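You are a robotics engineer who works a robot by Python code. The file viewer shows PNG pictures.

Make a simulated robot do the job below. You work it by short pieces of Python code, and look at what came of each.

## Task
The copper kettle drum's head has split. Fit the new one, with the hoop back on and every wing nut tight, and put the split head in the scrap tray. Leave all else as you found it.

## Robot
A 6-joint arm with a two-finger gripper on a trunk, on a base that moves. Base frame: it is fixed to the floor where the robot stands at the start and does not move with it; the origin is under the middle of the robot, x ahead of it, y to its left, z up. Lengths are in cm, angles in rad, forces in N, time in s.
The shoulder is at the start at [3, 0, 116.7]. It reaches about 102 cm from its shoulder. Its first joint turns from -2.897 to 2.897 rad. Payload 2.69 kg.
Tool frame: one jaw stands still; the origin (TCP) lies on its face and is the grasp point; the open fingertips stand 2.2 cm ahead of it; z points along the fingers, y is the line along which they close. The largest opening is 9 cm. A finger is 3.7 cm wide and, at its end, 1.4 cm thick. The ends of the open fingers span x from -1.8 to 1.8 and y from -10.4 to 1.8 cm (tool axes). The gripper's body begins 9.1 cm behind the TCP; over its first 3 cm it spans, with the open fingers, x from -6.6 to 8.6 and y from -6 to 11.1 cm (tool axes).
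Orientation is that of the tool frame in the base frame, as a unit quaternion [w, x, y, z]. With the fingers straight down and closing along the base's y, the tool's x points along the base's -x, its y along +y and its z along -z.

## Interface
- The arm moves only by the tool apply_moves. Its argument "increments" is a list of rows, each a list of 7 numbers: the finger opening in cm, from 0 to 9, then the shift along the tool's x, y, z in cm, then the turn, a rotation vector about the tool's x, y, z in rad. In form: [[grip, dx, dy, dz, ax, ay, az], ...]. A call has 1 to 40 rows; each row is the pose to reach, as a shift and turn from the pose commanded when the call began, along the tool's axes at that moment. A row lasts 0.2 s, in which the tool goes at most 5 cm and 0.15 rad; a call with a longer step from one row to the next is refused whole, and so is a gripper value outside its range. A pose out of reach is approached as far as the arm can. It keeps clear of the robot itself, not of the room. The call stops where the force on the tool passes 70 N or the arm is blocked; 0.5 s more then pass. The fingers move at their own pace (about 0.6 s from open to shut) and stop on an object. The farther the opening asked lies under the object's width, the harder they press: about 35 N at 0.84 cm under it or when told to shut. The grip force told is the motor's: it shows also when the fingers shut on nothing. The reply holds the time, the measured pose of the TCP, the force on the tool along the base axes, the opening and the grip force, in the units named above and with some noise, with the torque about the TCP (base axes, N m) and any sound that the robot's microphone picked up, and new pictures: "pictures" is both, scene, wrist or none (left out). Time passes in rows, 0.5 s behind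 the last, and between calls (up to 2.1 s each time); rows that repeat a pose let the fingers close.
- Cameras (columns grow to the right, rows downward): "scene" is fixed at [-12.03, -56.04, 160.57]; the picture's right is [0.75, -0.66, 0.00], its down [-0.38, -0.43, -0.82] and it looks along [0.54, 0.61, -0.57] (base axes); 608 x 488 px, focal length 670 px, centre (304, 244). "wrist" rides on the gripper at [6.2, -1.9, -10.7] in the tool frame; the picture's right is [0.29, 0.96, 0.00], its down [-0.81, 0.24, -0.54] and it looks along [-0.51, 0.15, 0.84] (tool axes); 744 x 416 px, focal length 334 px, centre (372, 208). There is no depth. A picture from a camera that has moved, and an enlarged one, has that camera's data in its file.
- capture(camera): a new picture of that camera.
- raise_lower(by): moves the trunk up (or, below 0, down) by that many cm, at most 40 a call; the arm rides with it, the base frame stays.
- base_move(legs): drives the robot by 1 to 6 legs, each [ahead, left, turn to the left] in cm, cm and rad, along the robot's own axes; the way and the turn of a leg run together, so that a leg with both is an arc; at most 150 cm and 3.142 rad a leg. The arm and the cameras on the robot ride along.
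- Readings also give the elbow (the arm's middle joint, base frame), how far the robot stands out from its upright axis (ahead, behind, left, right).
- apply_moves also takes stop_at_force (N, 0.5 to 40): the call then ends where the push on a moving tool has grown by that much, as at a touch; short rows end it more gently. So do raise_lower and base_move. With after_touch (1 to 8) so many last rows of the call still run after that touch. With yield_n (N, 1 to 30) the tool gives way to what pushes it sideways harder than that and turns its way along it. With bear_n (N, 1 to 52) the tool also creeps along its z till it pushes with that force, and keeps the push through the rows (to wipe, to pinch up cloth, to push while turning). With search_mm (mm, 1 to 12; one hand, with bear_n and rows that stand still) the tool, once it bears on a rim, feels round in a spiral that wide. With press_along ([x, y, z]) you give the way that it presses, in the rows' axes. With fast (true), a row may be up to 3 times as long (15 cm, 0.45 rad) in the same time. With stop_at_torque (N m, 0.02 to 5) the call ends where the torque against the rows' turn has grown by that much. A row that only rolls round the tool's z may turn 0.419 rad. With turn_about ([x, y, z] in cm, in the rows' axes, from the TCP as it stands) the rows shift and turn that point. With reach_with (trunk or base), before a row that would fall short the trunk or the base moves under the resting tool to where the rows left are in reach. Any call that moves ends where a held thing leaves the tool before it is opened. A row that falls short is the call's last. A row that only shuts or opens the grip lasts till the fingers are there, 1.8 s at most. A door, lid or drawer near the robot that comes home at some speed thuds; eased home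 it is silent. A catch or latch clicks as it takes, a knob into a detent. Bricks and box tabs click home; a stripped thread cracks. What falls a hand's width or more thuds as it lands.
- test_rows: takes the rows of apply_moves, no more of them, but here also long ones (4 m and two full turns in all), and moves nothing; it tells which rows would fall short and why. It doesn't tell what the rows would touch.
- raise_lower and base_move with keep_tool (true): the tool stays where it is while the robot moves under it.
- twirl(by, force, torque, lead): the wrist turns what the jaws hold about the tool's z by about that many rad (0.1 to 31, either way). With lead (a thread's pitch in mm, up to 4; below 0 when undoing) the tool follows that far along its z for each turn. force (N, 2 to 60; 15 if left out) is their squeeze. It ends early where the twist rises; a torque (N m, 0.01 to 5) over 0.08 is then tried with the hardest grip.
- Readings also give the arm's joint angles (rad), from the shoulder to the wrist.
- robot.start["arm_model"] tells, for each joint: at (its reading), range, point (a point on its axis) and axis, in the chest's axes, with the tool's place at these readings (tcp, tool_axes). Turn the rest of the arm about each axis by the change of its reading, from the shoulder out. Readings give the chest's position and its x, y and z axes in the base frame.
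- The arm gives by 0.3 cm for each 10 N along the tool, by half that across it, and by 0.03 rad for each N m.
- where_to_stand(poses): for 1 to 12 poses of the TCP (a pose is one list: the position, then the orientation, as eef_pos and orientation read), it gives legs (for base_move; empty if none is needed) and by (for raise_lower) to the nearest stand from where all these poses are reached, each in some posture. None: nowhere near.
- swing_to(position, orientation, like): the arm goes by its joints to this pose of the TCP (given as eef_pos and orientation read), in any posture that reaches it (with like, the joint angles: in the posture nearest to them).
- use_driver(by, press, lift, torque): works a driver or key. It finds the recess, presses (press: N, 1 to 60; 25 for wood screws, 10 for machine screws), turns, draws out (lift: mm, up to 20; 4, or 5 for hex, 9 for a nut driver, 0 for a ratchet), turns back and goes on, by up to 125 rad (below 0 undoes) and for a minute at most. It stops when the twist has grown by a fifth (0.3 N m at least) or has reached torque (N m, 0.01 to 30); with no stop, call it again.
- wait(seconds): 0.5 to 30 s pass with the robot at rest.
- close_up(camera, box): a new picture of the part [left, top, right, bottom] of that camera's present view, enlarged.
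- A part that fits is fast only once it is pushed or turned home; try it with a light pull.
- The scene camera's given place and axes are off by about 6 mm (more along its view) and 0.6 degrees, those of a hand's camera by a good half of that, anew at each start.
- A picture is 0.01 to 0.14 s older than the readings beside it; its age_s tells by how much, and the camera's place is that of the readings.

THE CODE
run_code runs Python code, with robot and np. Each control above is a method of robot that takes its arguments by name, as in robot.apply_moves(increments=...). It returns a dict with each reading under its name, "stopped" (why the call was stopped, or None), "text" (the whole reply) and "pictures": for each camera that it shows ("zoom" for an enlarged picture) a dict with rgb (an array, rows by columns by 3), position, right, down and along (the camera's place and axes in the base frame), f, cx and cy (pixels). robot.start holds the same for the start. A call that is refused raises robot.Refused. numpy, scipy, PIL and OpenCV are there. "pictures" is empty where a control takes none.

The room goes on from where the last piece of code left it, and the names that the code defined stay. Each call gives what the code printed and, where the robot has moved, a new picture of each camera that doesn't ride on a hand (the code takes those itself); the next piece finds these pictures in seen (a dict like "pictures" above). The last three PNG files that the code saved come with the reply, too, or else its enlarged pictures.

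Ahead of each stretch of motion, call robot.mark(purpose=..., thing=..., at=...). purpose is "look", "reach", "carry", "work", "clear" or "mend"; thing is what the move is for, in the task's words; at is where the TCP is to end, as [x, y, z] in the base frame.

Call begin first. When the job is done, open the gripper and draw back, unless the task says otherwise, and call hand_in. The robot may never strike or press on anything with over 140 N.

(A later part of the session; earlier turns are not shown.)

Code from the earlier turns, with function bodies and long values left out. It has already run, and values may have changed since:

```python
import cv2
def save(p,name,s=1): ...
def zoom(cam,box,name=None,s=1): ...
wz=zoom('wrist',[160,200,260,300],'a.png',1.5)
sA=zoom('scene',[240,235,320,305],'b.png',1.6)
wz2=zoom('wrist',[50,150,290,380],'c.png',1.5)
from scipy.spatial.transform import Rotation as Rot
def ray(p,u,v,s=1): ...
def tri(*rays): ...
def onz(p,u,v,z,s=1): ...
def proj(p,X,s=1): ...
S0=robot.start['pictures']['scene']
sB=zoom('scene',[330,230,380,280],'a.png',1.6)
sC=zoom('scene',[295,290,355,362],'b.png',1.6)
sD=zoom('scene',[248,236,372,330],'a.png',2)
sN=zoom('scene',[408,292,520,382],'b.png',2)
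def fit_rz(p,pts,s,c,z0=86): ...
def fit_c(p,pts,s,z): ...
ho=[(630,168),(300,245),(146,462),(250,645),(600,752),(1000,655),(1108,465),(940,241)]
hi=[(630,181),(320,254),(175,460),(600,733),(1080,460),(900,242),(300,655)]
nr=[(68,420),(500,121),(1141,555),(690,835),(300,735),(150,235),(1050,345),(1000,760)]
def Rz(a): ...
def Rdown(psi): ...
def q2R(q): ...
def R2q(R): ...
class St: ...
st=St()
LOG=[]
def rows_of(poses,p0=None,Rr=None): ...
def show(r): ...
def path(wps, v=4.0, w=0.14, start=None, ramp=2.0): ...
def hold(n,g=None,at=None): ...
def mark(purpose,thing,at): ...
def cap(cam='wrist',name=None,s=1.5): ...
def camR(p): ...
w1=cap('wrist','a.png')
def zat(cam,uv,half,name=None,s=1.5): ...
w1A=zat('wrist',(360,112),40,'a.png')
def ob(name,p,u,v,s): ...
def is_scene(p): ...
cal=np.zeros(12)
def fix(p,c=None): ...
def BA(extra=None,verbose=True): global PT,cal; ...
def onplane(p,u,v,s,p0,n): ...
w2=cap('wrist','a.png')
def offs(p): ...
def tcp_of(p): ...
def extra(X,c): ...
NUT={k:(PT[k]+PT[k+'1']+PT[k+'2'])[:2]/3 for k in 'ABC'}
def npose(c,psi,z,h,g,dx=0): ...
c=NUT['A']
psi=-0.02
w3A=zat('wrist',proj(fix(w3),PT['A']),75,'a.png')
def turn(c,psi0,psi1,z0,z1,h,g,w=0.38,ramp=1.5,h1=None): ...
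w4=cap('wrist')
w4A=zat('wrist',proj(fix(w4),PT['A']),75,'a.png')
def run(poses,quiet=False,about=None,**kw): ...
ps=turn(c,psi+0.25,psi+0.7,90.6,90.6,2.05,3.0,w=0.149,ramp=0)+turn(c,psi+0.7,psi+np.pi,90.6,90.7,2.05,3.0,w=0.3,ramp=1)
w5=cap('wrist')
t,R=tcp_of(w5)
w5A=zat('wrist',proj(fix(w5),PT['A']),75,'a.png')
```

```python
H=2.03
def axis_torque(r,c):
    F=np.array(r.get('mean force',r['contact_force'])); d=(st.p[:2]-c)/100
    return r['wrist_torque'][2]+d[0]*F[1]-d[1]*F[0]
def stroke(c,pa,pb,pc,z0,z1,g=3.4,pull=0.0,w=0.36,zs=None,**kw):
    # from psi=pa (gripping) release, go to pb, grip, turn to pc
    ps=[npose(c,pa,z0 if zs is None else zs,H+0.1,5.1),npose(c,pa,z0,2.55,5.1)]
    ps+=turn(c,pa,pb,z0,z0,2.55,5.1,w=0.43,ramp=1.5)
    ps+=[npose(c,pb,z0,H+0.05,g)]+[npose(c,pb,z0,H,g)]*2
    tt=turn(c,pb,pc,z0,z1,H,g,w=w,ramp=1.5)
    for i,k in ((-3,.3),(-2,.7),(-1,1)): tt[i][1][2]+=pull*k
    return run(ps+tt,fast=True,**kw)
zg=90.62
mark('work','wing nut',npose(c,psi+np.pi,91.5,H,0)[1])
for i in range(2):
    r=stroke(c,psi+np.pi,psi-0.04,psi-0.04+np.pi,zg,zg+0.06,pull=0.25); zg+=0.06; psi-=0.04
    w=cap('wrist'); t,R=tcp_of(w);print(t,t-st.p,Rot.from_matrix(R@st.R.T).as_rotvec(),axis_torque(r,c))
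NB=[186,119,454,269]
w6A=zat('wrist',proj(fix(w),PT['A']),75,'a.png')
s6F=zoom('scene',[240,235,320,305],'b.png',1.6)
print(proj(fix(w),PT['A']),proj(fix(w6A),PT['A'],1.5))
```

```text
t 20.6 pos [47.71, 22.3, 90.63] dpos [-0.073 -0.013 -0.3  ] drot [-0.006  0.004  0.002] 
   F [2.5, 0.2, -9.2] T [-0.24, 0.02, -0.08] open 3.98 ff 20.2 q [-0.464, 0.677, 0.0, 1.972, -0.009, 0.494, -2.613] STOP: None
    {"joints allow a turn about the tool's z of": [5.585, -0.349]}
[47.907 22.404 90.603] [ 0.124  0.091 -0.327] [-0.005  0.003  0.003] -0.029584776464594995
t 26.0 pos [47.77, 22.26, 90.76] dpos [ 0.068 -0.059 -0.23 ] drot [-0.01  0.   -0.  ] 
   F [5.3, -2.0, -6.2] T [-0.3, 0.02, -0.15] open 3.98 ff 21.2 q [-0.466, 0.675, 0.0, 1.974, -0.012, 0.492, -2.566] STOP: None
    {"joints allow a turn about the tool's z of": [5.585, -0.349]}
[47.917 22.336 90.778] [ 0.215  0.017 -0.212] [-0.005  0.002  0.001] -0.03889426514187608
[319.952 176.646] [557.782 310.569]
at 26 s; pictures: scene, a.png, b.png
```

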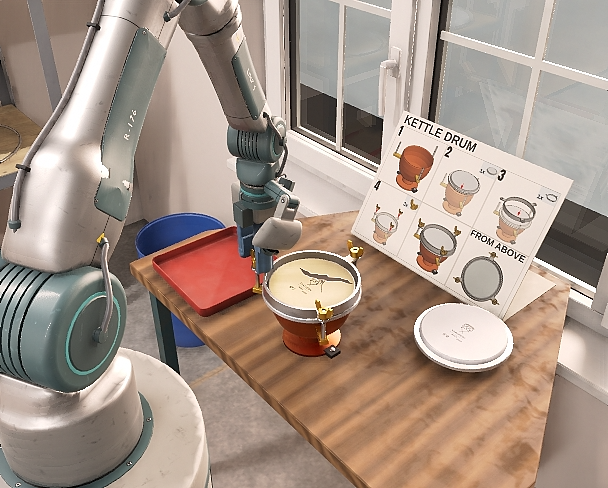

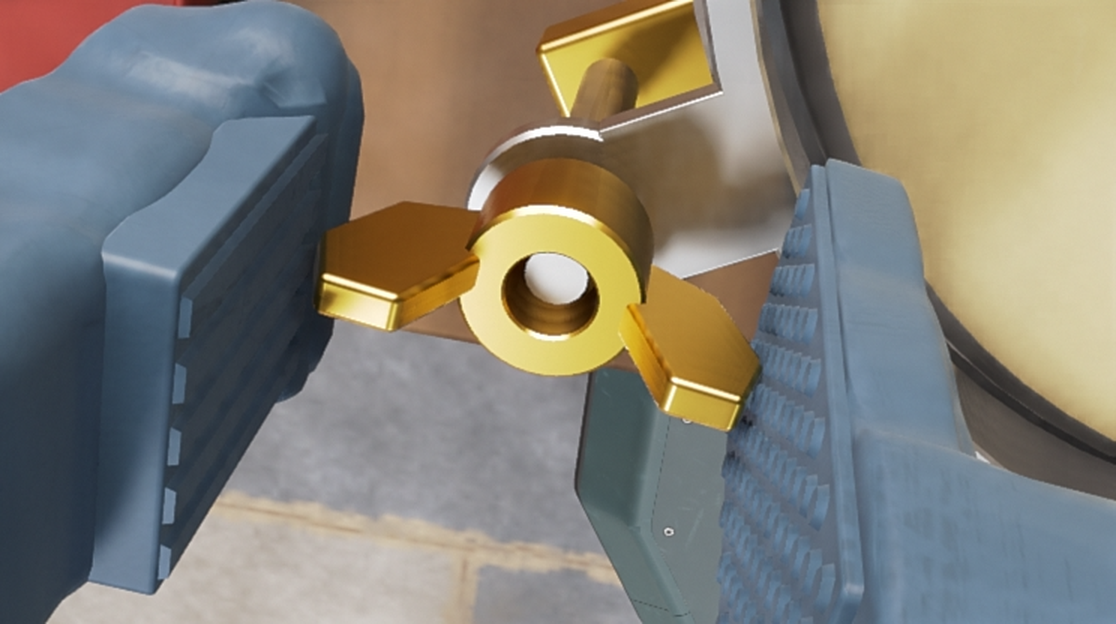

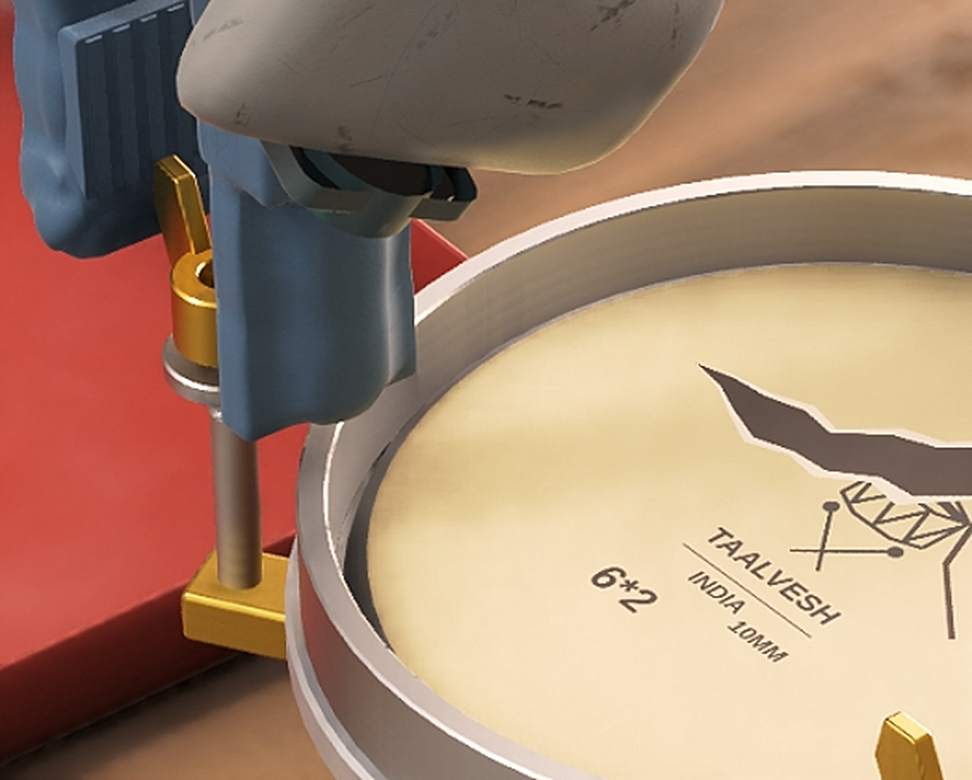

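```python
NB=[186,102,454,252]
def nutpic(name=None): return zoom('wrist',NB,name,1.5)
def toolcam(p):
    # the corrected picture's camera in the tool frame
    t,R=tcp_of(p); q=fix(p); q['position']=R.T@(q['position']-t)
    for k in ('right','down','along'): q[k]=R.T@q[k]
    return q
WING=np.array([(0.8,-1.0),(1.5,-0.75),(2.1,0.47),(1.88,1.2),(1.23,1.2),(0.7,0)])
def nut_polys(q,top,Rn):
    out=[]
    for s in (1,-1):
        P=np.array([[x,s*r,z] for r,z in WING for x in (-.18,.18)]); out.append(P)
    a=np.linspace(0,2*np.pi,24,endpoint=False)
    out.append(np.array([[.85*np.cos(b),.85*np.sin(b),z] for b in a for z in (0,-1.35)]))
    return [cv2.convexHull(np.round(proj(q,P@Rn.T+top)*16).astype(np.int32)) for P in out]
def gold(p):
    h=cv2.cvtColor(np.ascontiguousarray(p['rgb']).astype(np.uint8),cv2.COLOR_RGB2HSV)
    return ((h[...,0]>=12)&(h[...,0]<=32)&(h[...,1]>140)).astype(np.float32)
FLIP=np.diag([1.,-1,-1])
def nut_lag(p,ztool=1.27):
    q=toolcam(p); m=gold(p)-0.45; best=[]
    def sc(x,y,a):
        im=np.zeros(m.shape,np.uint8)
        for pl in nut_polys(q,np.array([x,y,ztool]),Rz(a)@FLIP): cv2.fillConvexPoly(im,pl,1,shift=4)
        return float(m[im>0].sum())
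    x,y,a=0,-2.0,0
    for it in range(2):
        x=max(np.arange(-.5,.5,.02),key=lambda v:sc(v,y,a))
        a=max(np.arange(-.6,.6,.01),key=lambda v:sc(x,y,v))
        y=max(np.arange(-2.3,-1.7,.02),key=lambda v:sc(x,v,a))
    return round(x,2),round(y,2),round(-a,2),round(sc(x,y,a))   # third: nut psi minus tool psi
for p in (w3A,w4A,w5A,w6A): print(nut_lag(p))
nst=3
def undo(n):
    global psi,zg,nst
    for i in range(n):
        x,y,d,s=nut_lag(nutpic()); 
        if abs(d)>0.25: print('lag',d); return False
        d=d if abs(d)>0.025 else 0
        r=stroke(c,psi+np.pi,psi+d,psi+d+np.pi,zg,zg+DZ,pull=0.22,quiet=True); zg+=DZ; psi+=d; nst+=1
        p=nutpic(); t,R=tcp_of(p)
        print(nst,'z',round(zg,2),'dz',t-st.p,'F',r['contact_force'],'Tz',round(axis_torque(r,c),3),'op',r['opening'],r['finger_force'],nut_lag(p),r['stopped'],r.get('sound'))
        if r['stopped'] or r['contact_force'][2]>-2.5 or r['opening']<3.7: return True
    return False
DZ=0.06
undo(4)
nutpic('a.png');s7F=zoom('scene',[240,235,320,305],'b.png',1.6)
```

```text
(np.float64(0.04), np.float64(-2.08), np.float64(-0.0), 12073)
(np.float64(-0.1), np.float64(-2.06), np.float64(-0.11), 12241)
(np.float64(-0.06), np.float64(-2.06), np.float64(-0.1), 9120)
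(np.float64(0.04), np.float64(-2.08), np.float64(-0.06), 7376)
4 z 90.8 dz [ 0.187  0.013 -0.211] F [3.7, 1.0, -5.5] Tz -0.059 op 3.98 20.6 (np.float64(0.14), np.float64(-2.08), np.float64(-0.02), 5727) None None
5 z 90.86 dz [ 0.102  0.015 -0.366] F [4.6, 2.4, -8.2] Tz -0.016 op 3.98 21.1 (np.float64(0.16), np.float64(-2.08), np.float64(-0.02), 5794) None None
6 z 90.92 dz [ 0.108 -0.055 -0.165] F [3.7, -0.1, -7.2] Tz -0.036 op 3.98 20.6 (np.float64(0.08), np.float64(-2.08), np.float64(-0.03), 6065) None None
7 z 90.98 dz [ 0.149 -0.035 -0.377] F [5.0, 0.0, -10.1] Tz 0.01 op 3.98 21.2 (np.float64(0.06), np.float64(-2.08), np.float64(-0.02), 5473) None None
at 47 s; pictures: scene, a.png, b.png
```

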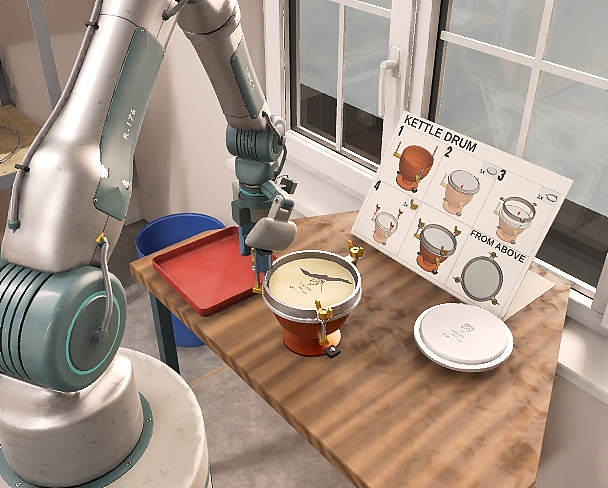

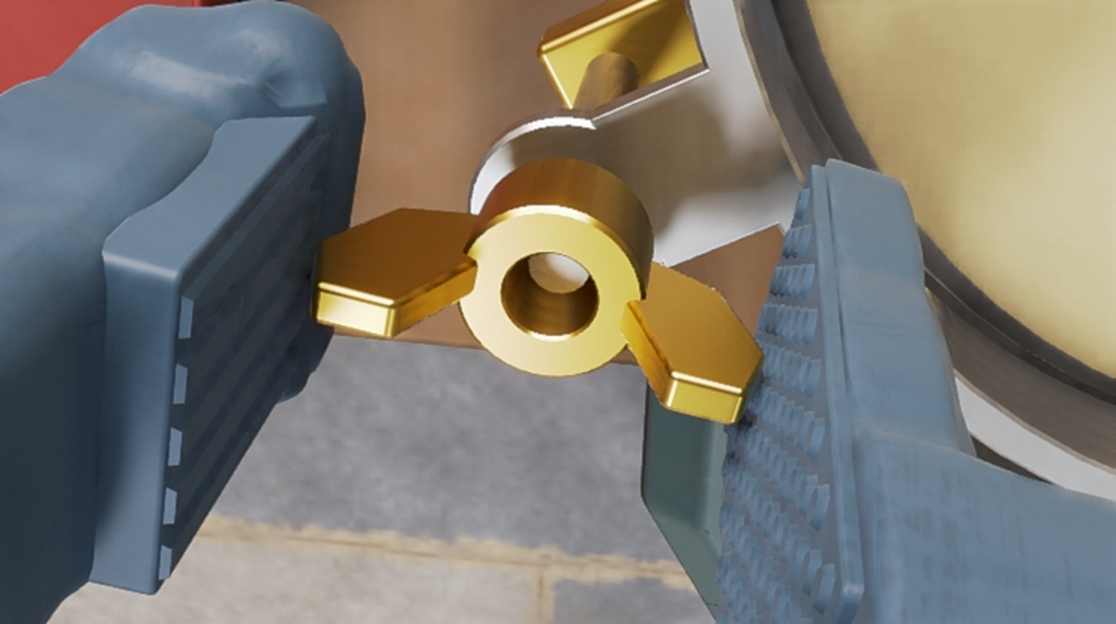

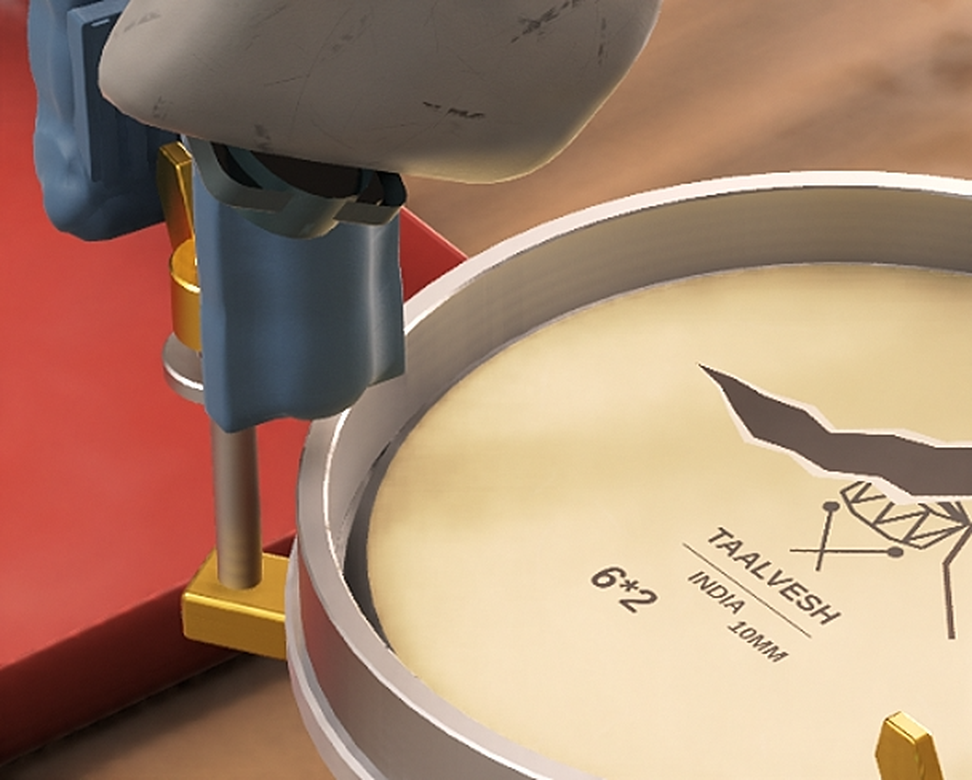

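```python
print(proj(fix(sA),PT['A2'],1.6)-proj(fix(sA),PT['A2']+[0,0,1],1.6))
def undo(n,pull=0.22):
    global psi,zg,nst
    for i in range(n):
        x,y,d,s=nut_lag(nutpic()); d+=0.02
        if abs(d)>0.25: print('lag',d); return False
        d=d if abs(d)>0.055 else 0
        r=stroke(c,psi+np.pi,psi+d,psi+d+np.pi,zg,zg+DZ,pull=pull,quiet=True); zg+=DZ; psi+=d; nst+=1
        p=nutpic(); t,R=tcp_of(p)
        print(nst,'z',round(zg,2),'dz',t-st.p,'F',r['contact_force'],'Tz',round(axis_torque(r,c),3),'op',r['opening'],r['finger_force'],np.array(nut_lag(p)),r['stopped'],[l for l in r['text'].split('\n') if 'sound' in l or 'heard' in l])
        if r['stopped'] or (pull and r['contact_force'][2]>-2.5) or r['opening']<3.7: return True
    return False
DZ=0.0625
undo(8)
nutpic('a.png');s7F=zoom('scene',[240,235,320,305],'b.png',1.6)
```

```text
[ 2.835 50.515]
8 z 91.04 dz [ 0.11  -0.049 -0.218] F [4.1, -2.5, -5.7] Tz -0.029 op 3.92 20.7 [   0.08   -2.08   -0.04 5989.  ] None []
9 z 91.11 dz [-0.095 -0.134  0.075] F [-0.1, 0.9, 0.4] Tz -0.015 op 3.92 20.0 [   0.02   -2.06   -0.04 5903.  ] None []
at 58 s; pictures: scene, a.png, b.png
```

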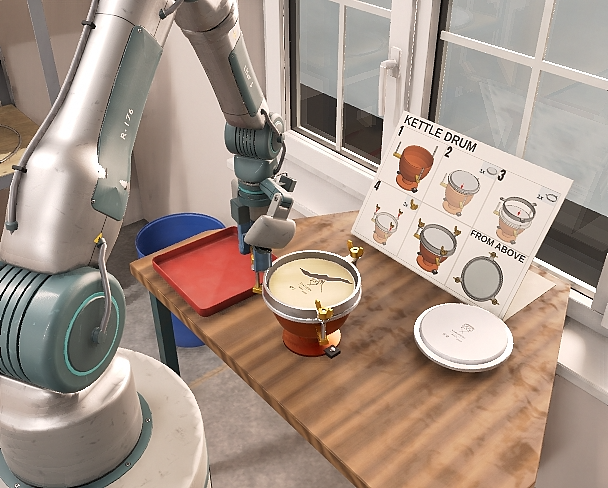

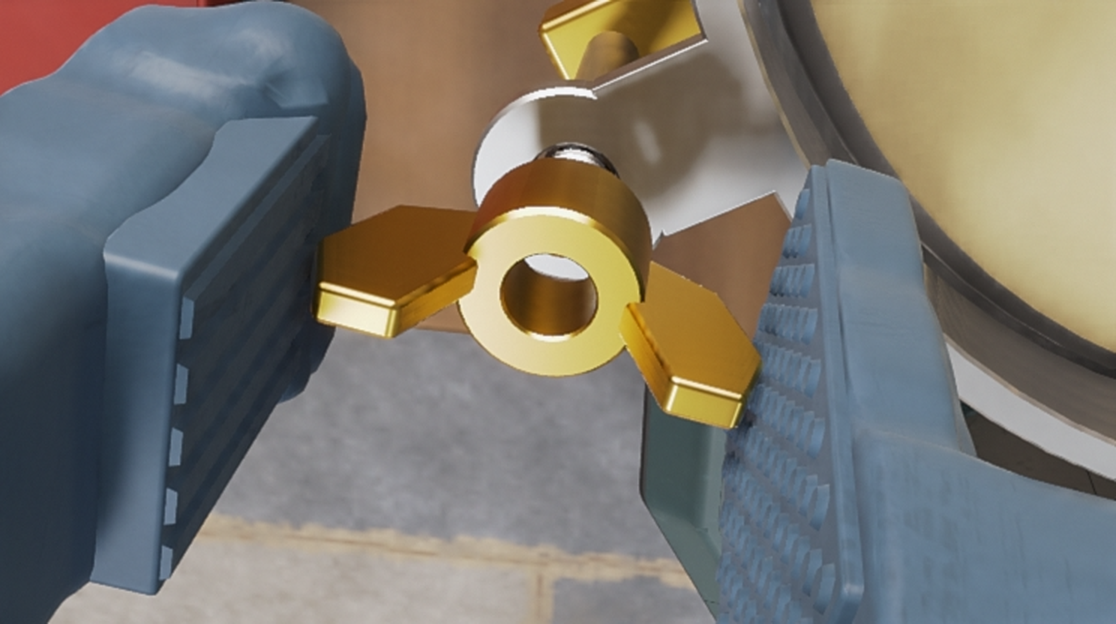

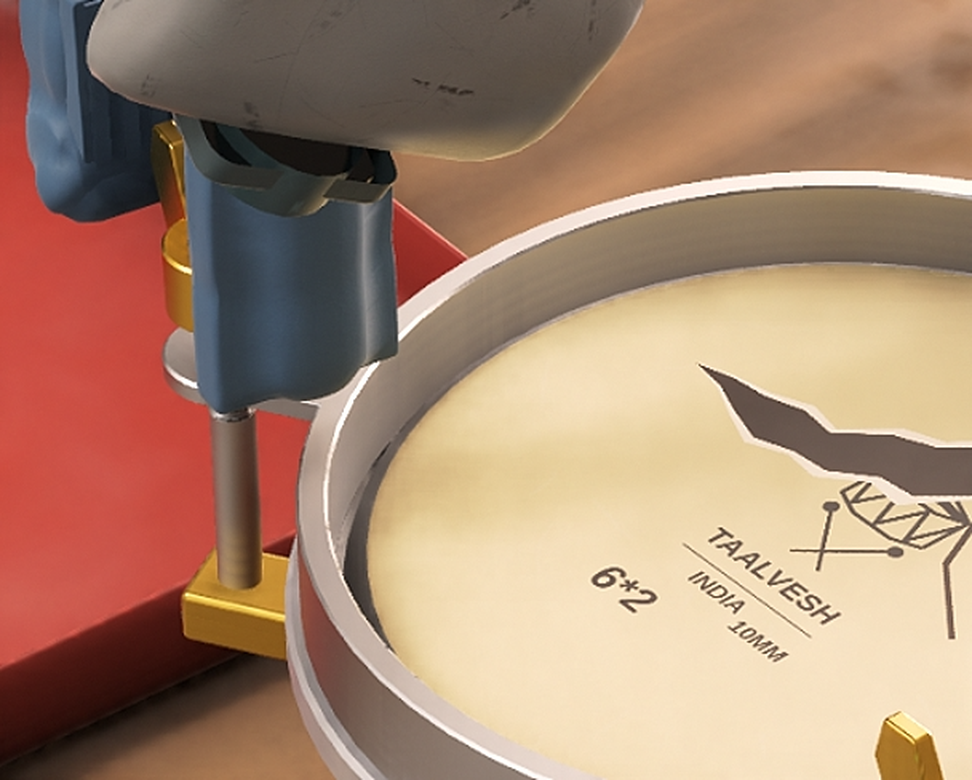

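```python
DC=(NUT['A']+NUT['B']+NUT['C'])/3; print('drum centre',DC,[ (np.degrees(np.arctan2(*(NUT[k]-DC)[::-1])),np.linalg.norm(NUT[k]-DC)) for k in 'ABC'])
print('foot top',fit_rz(fix(sC),[(25,500),(657,495),(200,690),(340,706),(100,635),(45,420),(637,424)],1.6,DC,75))
print('foot bot',fit_rz(fix(sC),[(340,729),(200,712),(100,660),(28,545),(655,540),(490,706)],1.6,DC,75))
fD=fix(sD)
print('hoop outer',fit_rz(fD,ho,2,DC),fit_c(fD,ho,2,87.95))
print('hoop inner',fit_rz(fD,hi,2,DC))
print('hoop bottom',fit_rz(fD,[(146,570),(250,728),(400,805),(600,838),(900,795),(1050,678)],2,DC))
print('ring top',fit_rz(fD,[(138,580),(250,742),(400,818),(600,853),(900,810),(1114,560)],2,DC))
print('ring bottom',fit_rz(fD,[(160,675),(245,770),(400,850),(600,884),(900,838),(1005,773),(1090,665)],2,DC))
print('membrane',fit_rz(fD,[(210,500),(630,250),(1041,500),(350,308),(900,306)],2,DC))
fN=fix(sN)
for z in [76,77,78,79,80]:
    print(z,'new ring',fit_c(fN,nr,2,z), np.linalg.norm(onz(fN,584,385,z,2)-onz(fN,658,433,z,2)),np.linalg.norm(onz(fN,455,424,z,2)-onz(fN,603,520,z,2)))
print(np.linalg.norm(onz(fD,617,463,86.8,2)-onz(fD,673,503,86.8,2)),np.linalg.norm(onz(fD,487,495,86.8,2)-onz(fD,599,577,86.8,2)))
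print('table',[onz(fix(S0),u,v,74.3) for u,v in [(129,264),(355,487),(536,487),(570,287),(360,210)]])
print(tri(ray(fix(w2),534,521,1.5),ray(fix(wz2),797,571,1.5),ray(fix(sB),417,28,1.6),ray(fix(w1),1105,101,1.5)))
print('clamp',tri(ray(fix(wz),607,27,1.5),ray(fix(w1A),821,249,1.5)),tri(ray(fix(wz),709,58,1.5),ray(fix(w1A),824,262,1.5)),tri(ray(fix(wz),719,38,1.5),ray(fix(w1A),821,249,1.5)))
print('corner',onz(fix(w1),332,541,74.3,1.5))
```

```text
drum centre [53.012 14.983] [(np.float64(118.63041179384784), np.float64(10.65913848344197)), (np.float64(-1.0994773128264996), np.float64(10.630637037275767)), (np.float64(-121.10239791212959), np.float64(10.6883467169021))]
foot top (array([ 5.517, 74.503]), np.float64(0.07607367223299377))
foot bot (array([ 5.539, 74.   ]), np.float64(0.06890588455087254))
hoop outer (array([ 8.765, 87.923]), np.float64(0.1149582006101415)) (array([53.017, 14.93 ,  8.762]), np.float64(0.08499331231944929))
hoop inner (array([ 8.254, 87.944]), np.float64(0.09405082478665072))
hoop bottom (array([ 8.779, 86.005]), np.float64(0.13629222170347965))
ring top (array([ 8.961, 85.85 ]), np.float64(0.13762287753177915))
ring bottom (array([ 8.918, 85.104]), np.float64(0.08546311133894413))
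membrane (array([ 7.596, 86.92 ]), np.float64(0.128010947711112))
76 new ring (array([73.205, -4.766,  9.046]), np.float64(0.09215097461199839)) 1.6197822369184596 3.205247770393169
77 new ring (array([72.207, -5.372,  8.939]), np.float64(0.09105696582212808)) 1.600552315791012 3.167195333211346
78 new ring (array([71.208, -5.977,  8.831]), np.float64(0.089962957080159)) 1.581322394663586 3.1291428960295375
79 new ring (array([70.21 , -6.583,  8.724]), np.float64(0.08886894829404568)) 1.562092473536145 3.091090458847707
80 new ring (array([69.212, -7.188,  8.616]), np.float64(0.08777493953876814)) 1.542862552408705 3.0530380216658846
1.57127469052727 3.15386604455092
table [array([38.63 , 58.641, 74.3  ]), array([ 35.689, -14.078,  74.3  ]), array([ 55.86 , -31.857,  74.3  ]), array([103.374,  -9.417,  74.3  ]), array([92.561, 41.207, 74.3  ])]
(array([83.226, 35.   , 74.832]), [0.54, 0.23, 0.13, 0.23])
clamp (array([51.664, 20.992, 75.14 ]), [1.05, 1.05]) (array([51.92 , 21.936, 75.027]), [0.06, 0.06]) (array([51.939, 21.885, 74.217]), [0.05, 0.05])
corner [ 37.136 -30.019  74.3  ]
at 58 s; pictures: none, as the robot has not moved
```

```python
SPOT={'A':np.array([42.,-19.]),'B':np.array([42.,-14.]),'C':np.array([42.,-9.])}
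FREE={'A':(psi,zg,nst)}
def carry_nut_down(k,zpre=77.4):
    s=SPOT[k]; g=st.g; p0=psi+np.pi
    mark('carry','wing nut',npose(s,np.pi/2,76.8,H,g)[1])
    cc=NUT[k]; mid=s+(cc-s)/np.linalg.norm(cc-s)*4
    ps=[npose(cc,p0,st.p[2]+0.4,H,g),npose(cc,p0,st.p[2]+1.3,H,g)]
    ps+=path([npose(cc+(s-cc)*0.08,p0-0.1,95.3,H,g),npose(mid,np.pi/2+0.35,92,H,g),npose(s,np.pi/2,81,H,g),npose(s,np.pi/2,zpre,H,g)],start=ps[-1])
    return run(ps)
r=carry_nut_down('A')
p=nutpic('a.png'); print(nut_lag(p),tcp_of(p)[0]-st.p)
zat('scene',proj(fix(S0),[*SPOT['A'],77]),40,'b.png',1.8)
s8=zoom('scene',[240,235,320,305],'c.png',1.6)
```

```text
t 63.0 pos [40.09, -19.13, 77.47] dpos [ 0.12 -0.13  0.07] drot [-0.003  0.     0.   ] 
   F [-0.8, 0.6, -1.2] T [0.02, 0.02, -0.01] open 3.92 ff 19.9 q [0.475, 0.908, 0.0, 2.155, -0.03, 0.075, -2.018] STOP: None
    {"joints allow a turn about the tool's z of": [5.061, -1.047]}
(np.float64(-0.02), np.float64(-2.08), np.float64(-0.02), 14299) [0.049 0.041 0.1  ]
at 63 s; pictures: scene, a.png, b.png, c.png
```

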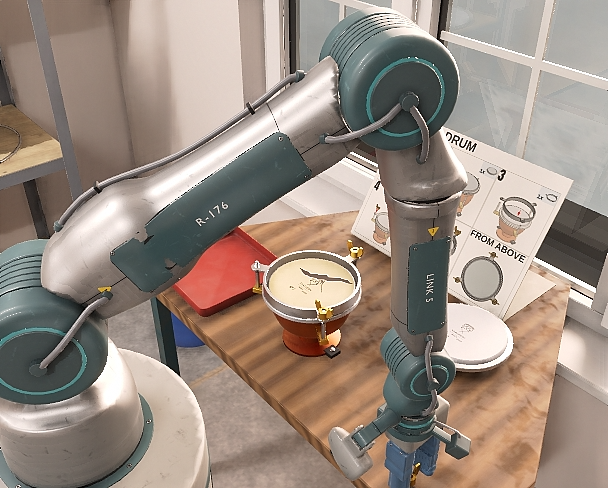

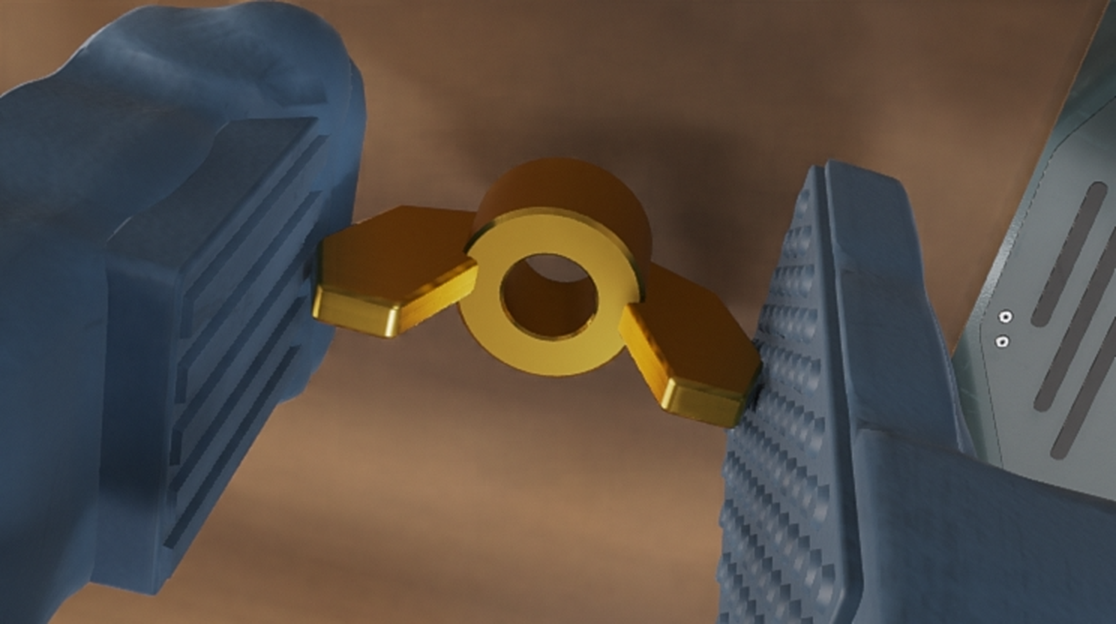

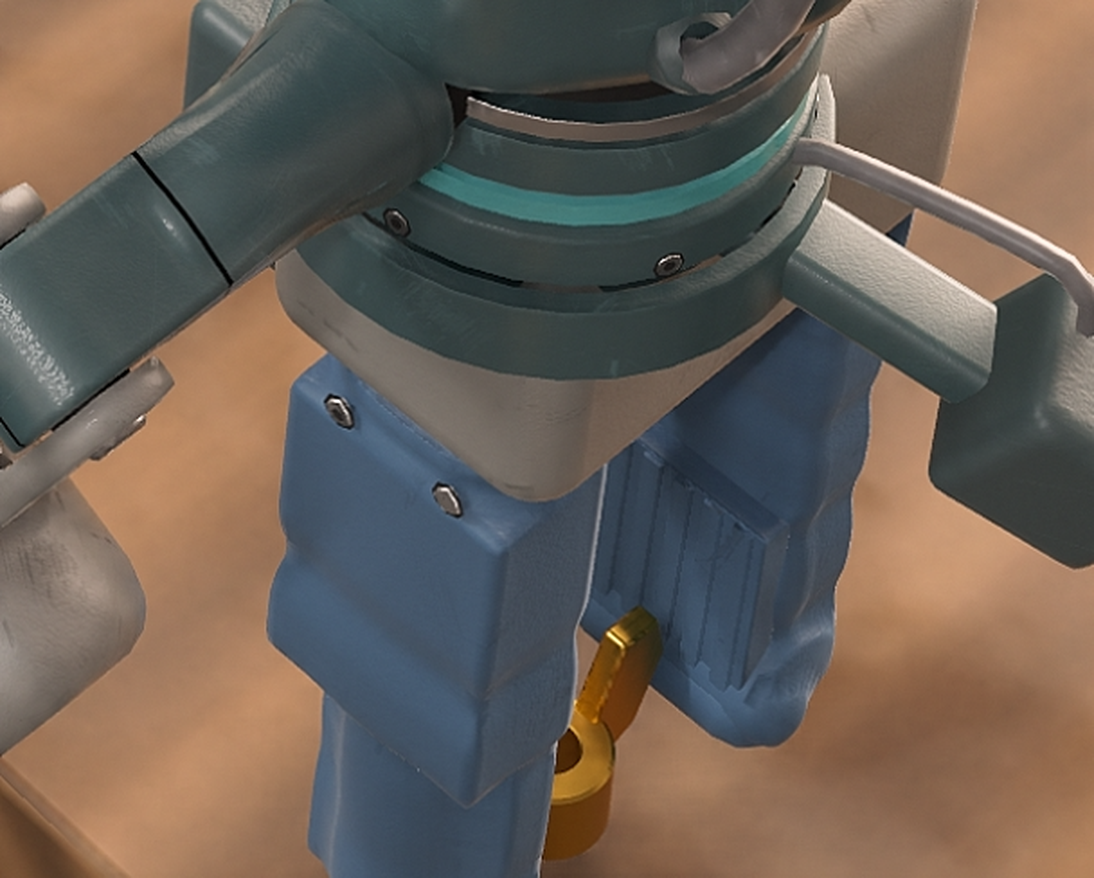

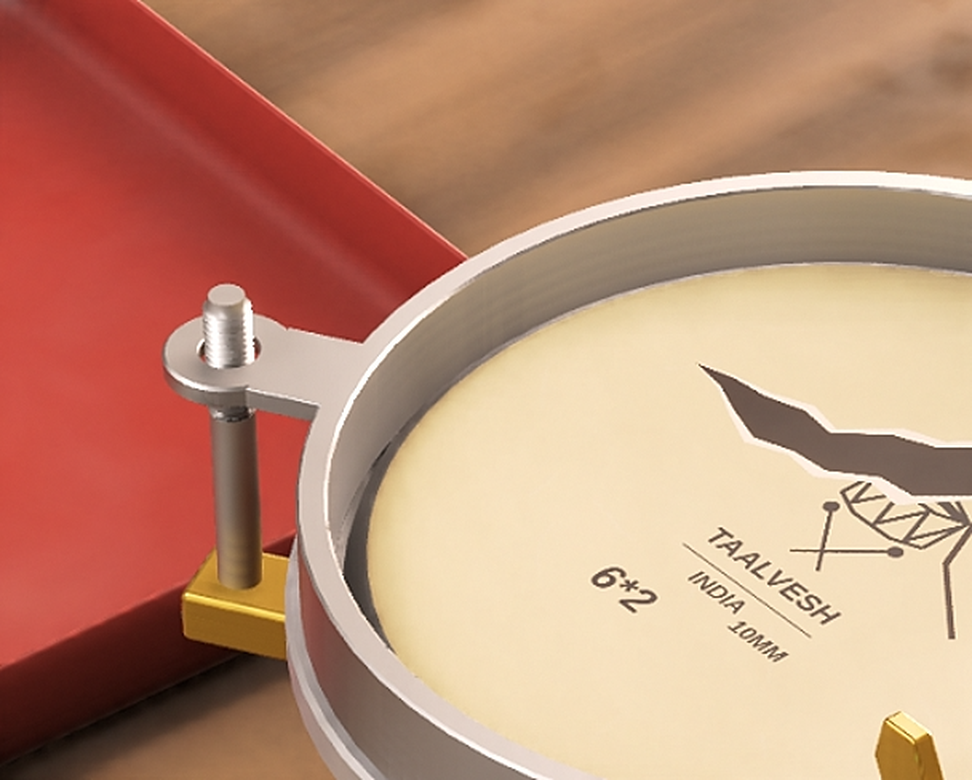

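```python
def line(dp,step,g=None,start=None):
    s=(st.g,st.p,st.R) if start is None else start
    dp=np.array(dp,float); n=max(1,int(np.ceil(np.linalg.norm(dp)/step-1e-6)))
    return [(s[0] if g is None else g,s[1]+dp*(i+1)/n,s[2]) for i in range(n)]
r=run(line([0,0,-1.3],0.13),stop_at_force=3)
print(st.p, nut_lag(nutpic('a.png')))
```

```text
t 65.5 pos [39.85, -19.02, 76.37] dpos [-0.15   0.02   0.064] drot [-0.    -0.001 -0.002] 
   F [0.3, -0.8, 1.2] T [0.02, -0.01, -0.01] open 3.92 ff 19.8 q [0.476, 0.937, 0.0, 2.145, -0.037, 0.058, -2.011] STOP: stopped in row 10: the force on the tool changed by as much as was asked; the commanded pose now lies on the row's line, as far along as the tool got
    {"joints allow a turn about the tool's z of": [5.236, -1.047], 'stopped in row 10': "the force on the tool changed by as much as was asked; the commanded pose now lies on the row's line, as far along as the tool got"}
[ 40.    -19.04   76.306] (np.float64(-0.02), np.float64(-2.08), np.float64(-0.02), 14312)
at 66 s; pictures: scene, a.png
```

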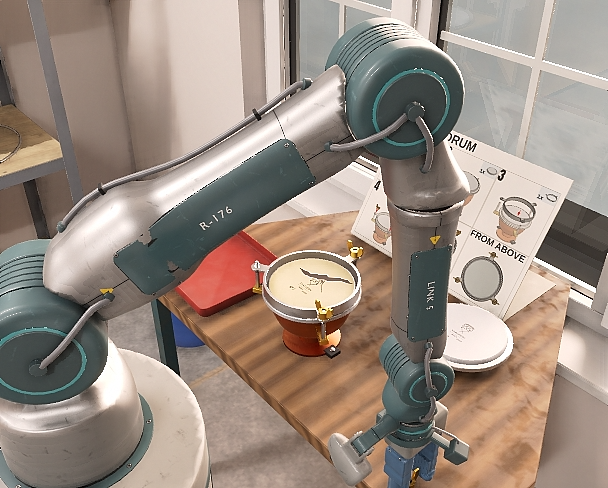

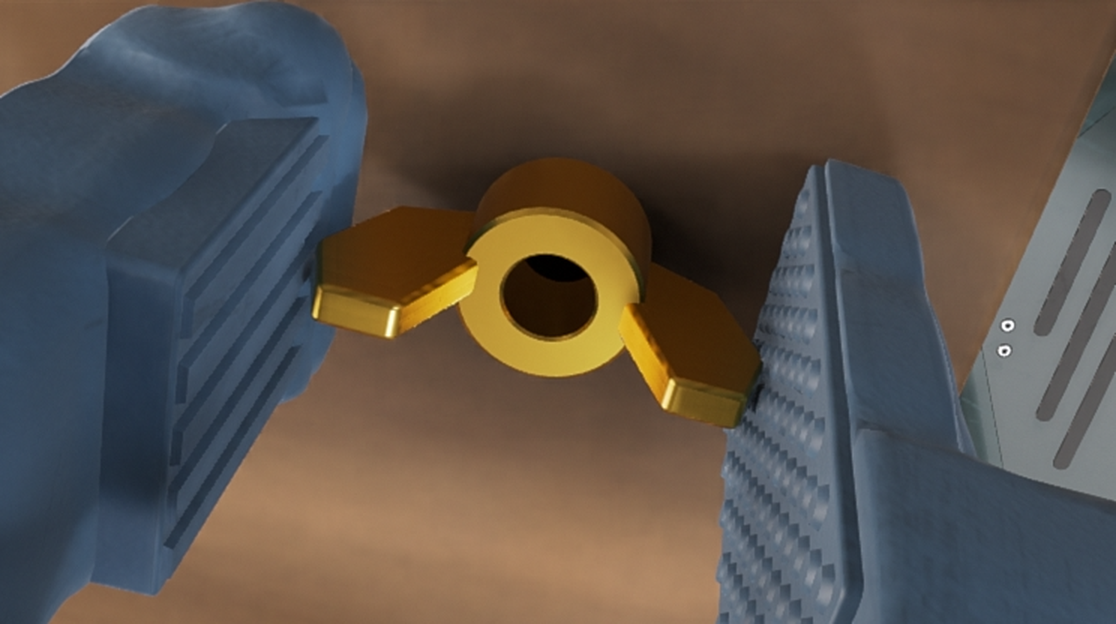

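```python
ZSET={'A':76.31}
SPOT['C']=np.array([42.,-23.6]); SPOT['B']=np.array([44.5,-14.4])
_,st.p,st.R=npose(SPOT['A'],np.pi/2,76.31,H,0)
def to_next_nut(kf,k):
    s=SPOT[kf]; cc=NUT[k]; z=st.p[2]
    mark('clear','wing nut',npose(s,np.pi/2,z+4,2.5,0)[1])
    ps=[npose(s,np.pi/2,z,H,5.1)]*2+[npose(s,np.pi/2,z+0.05,2.45,5.1),npose(s,np.pi/2,z+1.3,2.5,5.1),npose(s,np.pi/2,z+3.5,2.5,5.1)]
    run(ps,quiet=True); pic=cap()
    mark('reach','wing nut',npose(cc,-0.02,90.6,H,0)[1])
    mid=s+(cc-s)/np.linalg.norm(cc-s)*4
    r=run(path([npose(mid,np.pi/2-0.35,92,2.5,5.1),npose(s+(cc-s)*0.6,0.6,97,2.5,5.1),npose(cc,-0.02,93.8,2.5,5.1)]))
    return pic
pic=to_next_nut('A','C'); save(pic,'a.png',1.5)
w=cap(); wC=zat('wrist',proj(fix(w),PT['C']),50,'b.png'); print(proj(fix(wC),[PT['C'],PT['C1'],PT['C2']],1.5),tcp_of(w)[0]-st.p)
```

```text
t 71.5 pos [47.33, 8.32, 94.01] dpos [-0.211 -0.011  0.21 ] drot [0.    0.006 0.002] 
   F [0.4, -0.3, 0.0] T [-0.03, 0.01, 0.02] open 5.11 ff 0.0 q [-0.183, 0.539, 0.0, 2.128, 0.003, 0.476, 0.197] STOP: None
    {"joints allow a turn about the tool's z of": [2.793, -3.142]}
[[559.224 314.838]
 [322.677 316.494]
 [747.567 432.931]] [-0.145 -0.121  0.165]
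at 71 s; pictures: scene, a.png, b.png
```

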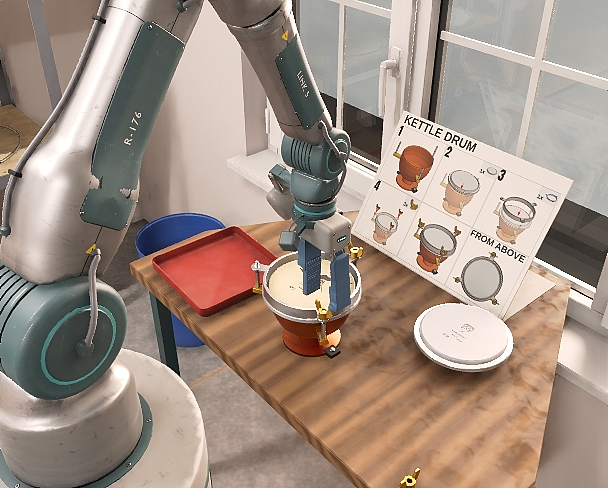

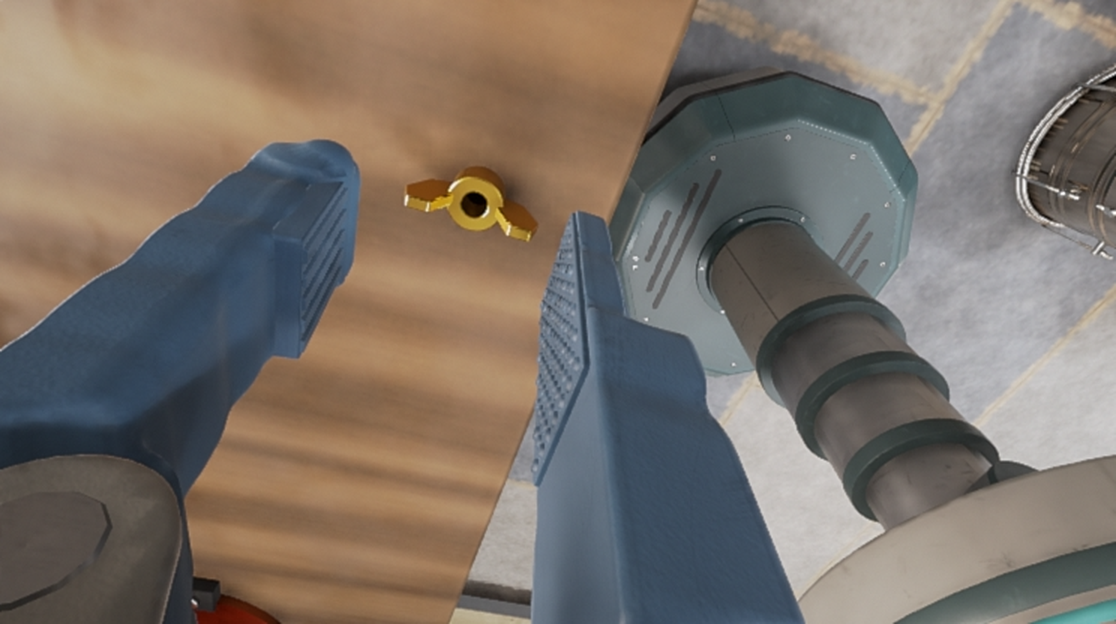

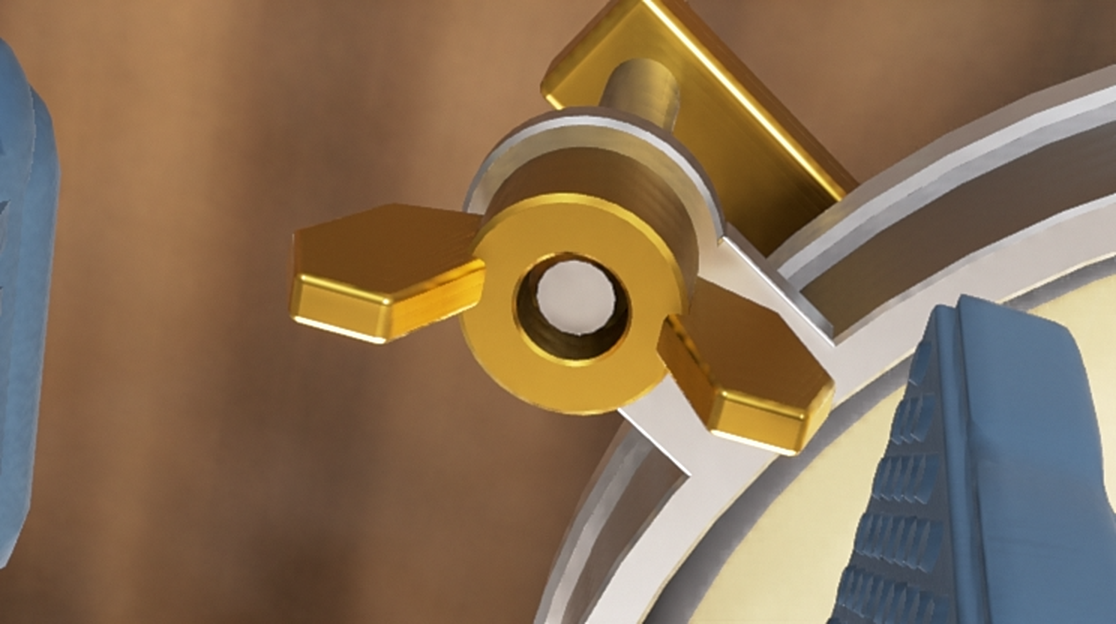

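```python
for n,u,v in [('C',572,308),('C1',341,308),('C2',757,422)]: ob(n,wC,u,v,1.5)
for n,u,v in [('A',552,301),('A1',360,315),('A2',704,402)]: ob(n,w3A,u,v,1.5)
r=BA(extra,False); print(np.sqrt(np.mean(r.fun**2)),cal,PT['A'])
NUT={k:(PT[k]+PT[k+'1']+PT[k+'2'])[:2]/3 for k in 'ABC'}; print(NUT)
DZ=0.072
def first_undo(k):
    global c,psi,zg,nst
    c=NUT[k]; psi=-0.02; zg=90.6
    r=run(path([npose(c,psi,zg,2.4,5.1)],v=1.3,ramp=1.5)+[npose(c,psi,zg,2.1,3.0)]+[npose(c,psi,zg,H,3.0)]*2)
    assert not r['stopped'] and 3.7<r['opening']<4.2 and np.linalg.norm(r['contact_force'])<12
    mark('work','wing nut',npose(c,psi+np.pi,91.4,H,0)[1])
    r=run(turn(c,psi,psi+0.6,zg,zg,H,3.0,w=0.151,ramp=0)+turn(c,psi+0.6,psi+np.pi,zg,zg+DZ,H,3.0,w=0.3,ramp=1),fast=True,stop_at_torque=1.0)
    zg+=DZ; nst=1
    assert not r['stopped']
    print(nut_lag(nutpic()))
first_undo('C')
if not undo(6,pull=0): undo(3)
nutpic('a.png');zoom('scene',[295,280,355,352],'b.png',1.6)
```

```text
0.744211210578417 [ 0.171  0.022 -0.082  0.004 -0.001  0.002  0.323 -0.367  1.356  0.011  0.001  0.   ] [47.885 24.306 89.376]
{'A': array([47.9  , 24.315]), 'B': array([63.585, 14.796]), 'C': array([47.455,  5.904])}
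t 73.1 pos [47.18, 7.98, 90.8] dpos [-0.316  0.047  0.2  ] drot [0.004 0.002 0.002] 
   F [-1.6, 3.7, 1.2] T [0.22, -0.02, -0.01] open 4.03 ff 34.9 q [-0.175, 0.609, 0.0, 2.131, 0.012, 0.4, 0.18] STOP: None
    {"joints allow a turn about the tool's z of": [2.793, -3.142]}
t 74.9 pos [45.46, 6.23, 90.82] dpos [-0.129  0.02  -0.021] drot [0.001 0.    0.002] 
   F [0.9, -0.8, 1.9] T [0.0, -0.06, -0.04] open 2.79 ff 1.6 q [-0.147, 0.583, 0.0, 2.199, -0.005, 0.356, -1.222] STOP: stopped in row 8: the held thing left the tool; the commanded pose is now the measured one
    {"joints allow a turn about the tool's z of": [4.189, -1.745], 'stopped in row 8': 'the held thing left the tool; the commanded pose is now the measured one'}
Traceback (most recent call last):
  File "code26", line 16, in <module>
    first_undo('C')
    ~~~~~~~~~~^^^^^
  File "code26", line 14, in first_undo
    assert not r['stopped']
           ^^^^^^^^^^^^^^^^
AssertionError
at 75 s; pictures: scene
```

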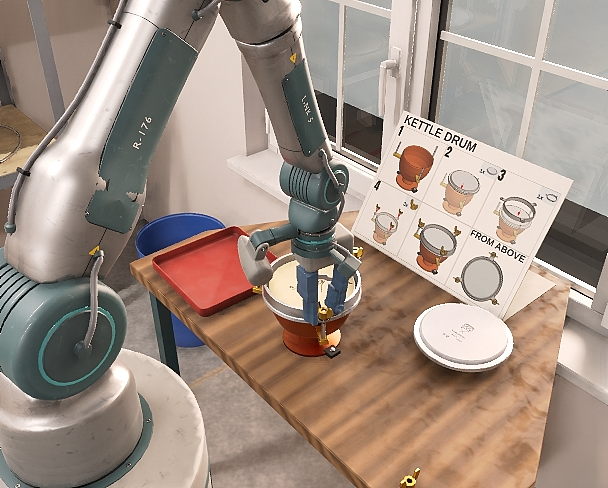

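```python
p=nutpic('a.png');s9=zoom('scene',[295,280,355,352],'b.png',1.6)
t,R=tcp_of(p); print(t,np.arctan2(-R[0,1],R[1,1]))
```

```text
[45.589  6.21  90.841] 1.3735914056804197
at 75 s; pictures: a.png, b.png
```

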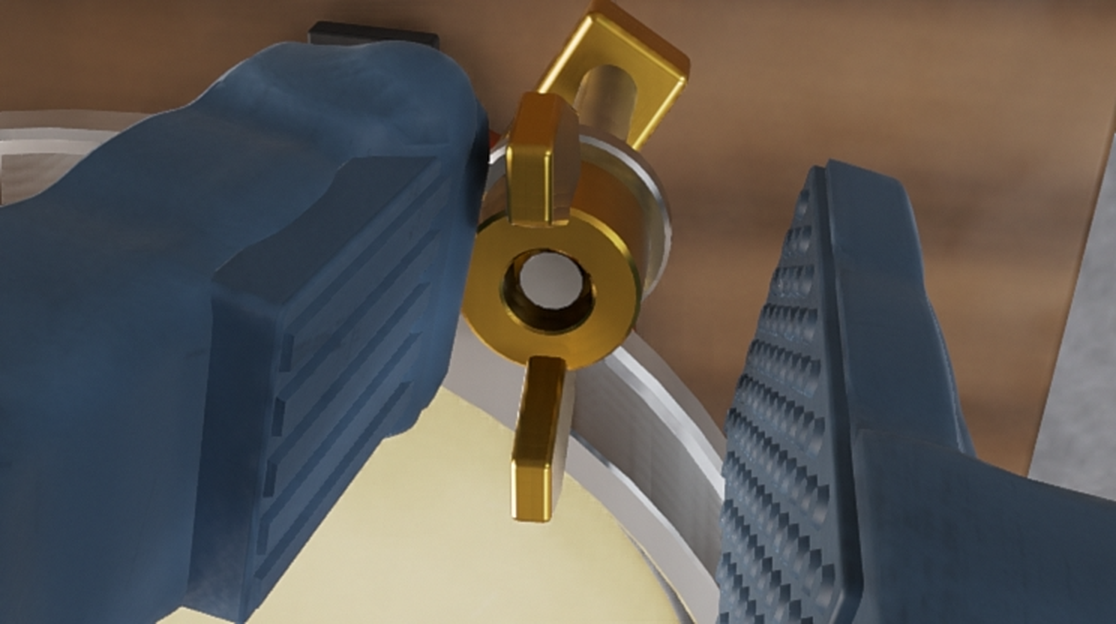

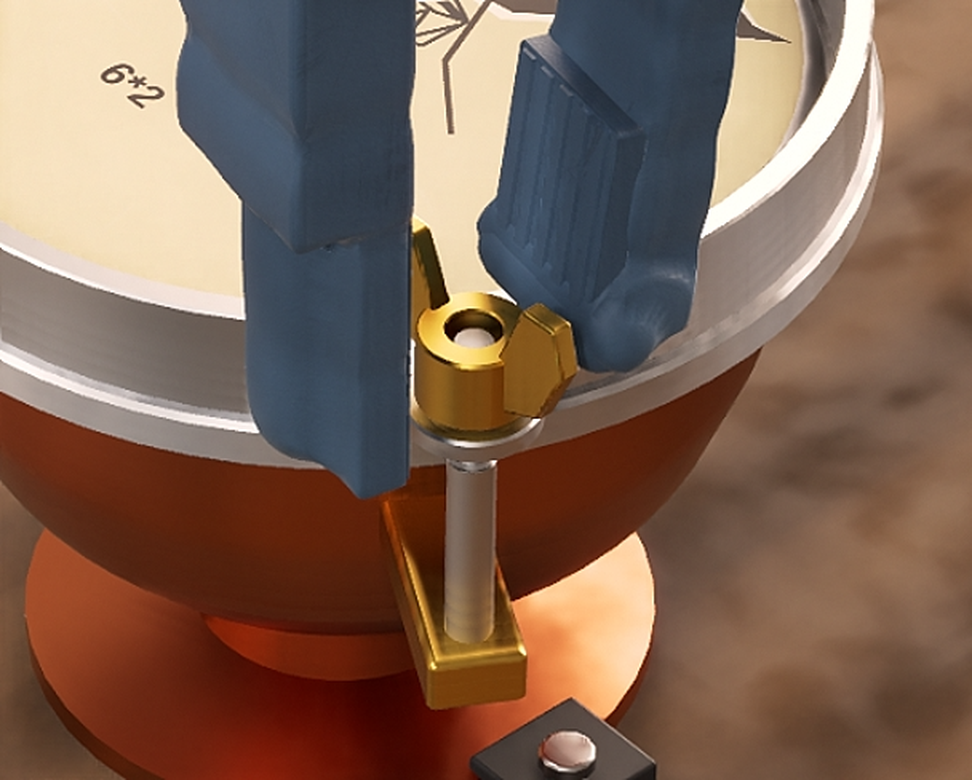

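```python
q=fix(p); a=onz(q,530,490,90.56,1.5); b=onz(q,531,186,90.56,1.5); print(a,b,np.arctan2(-(a-b)[0],(a-b)[1]),onz(q,548,291,89.37,1.5))
H1=0.85
mark('mend','wing nut',npose(c,2.9,90.55,H1,0)[1])
ps=turn(c,1.374,1.62,90.8,90.55,1.9,2.8,w=0.1,ramp=0,h1=H1+0.05)
ps=[(g,p_,R_) for g,(_,p_,R_) in zip([2.8,2.4,2.0],ps)]+[npose(c,1.64,90.55,H1,0)]*3
r=run(ps)
p=nutpic('a.png');s9=zoom('scene',[295,280,355,352],'b.png',1.6);print(tcp_of(p)[0]-st.p)
```

```text
[47.689  7.475 90.56 ] [47.676  4.36  90.56 ] -0.004213439572343039 [47.689  5.929 89.37 ]
t 76.1 pos [46.72, 5.87, 90.81] dpos [0.113 0.025 0.26 ] drot [-0.001  0.001 -0.007] 
   F [6.4, -1.3, 5.6] T [0.03, 0.28, -0.33] open 1.0 ff 35.3 q [-0.133, 0.6, 0.0, 2.161, 0.0, 0.379, -1.499] STOP: None
    {'mean force': [5.56, -1.05, 6.09], "joints allow a turn about the tool's z of": [4.538, -1.396]}
[0.146 0.018 0.038]
at 76 s; pictures: scene, a.png, b.png
```

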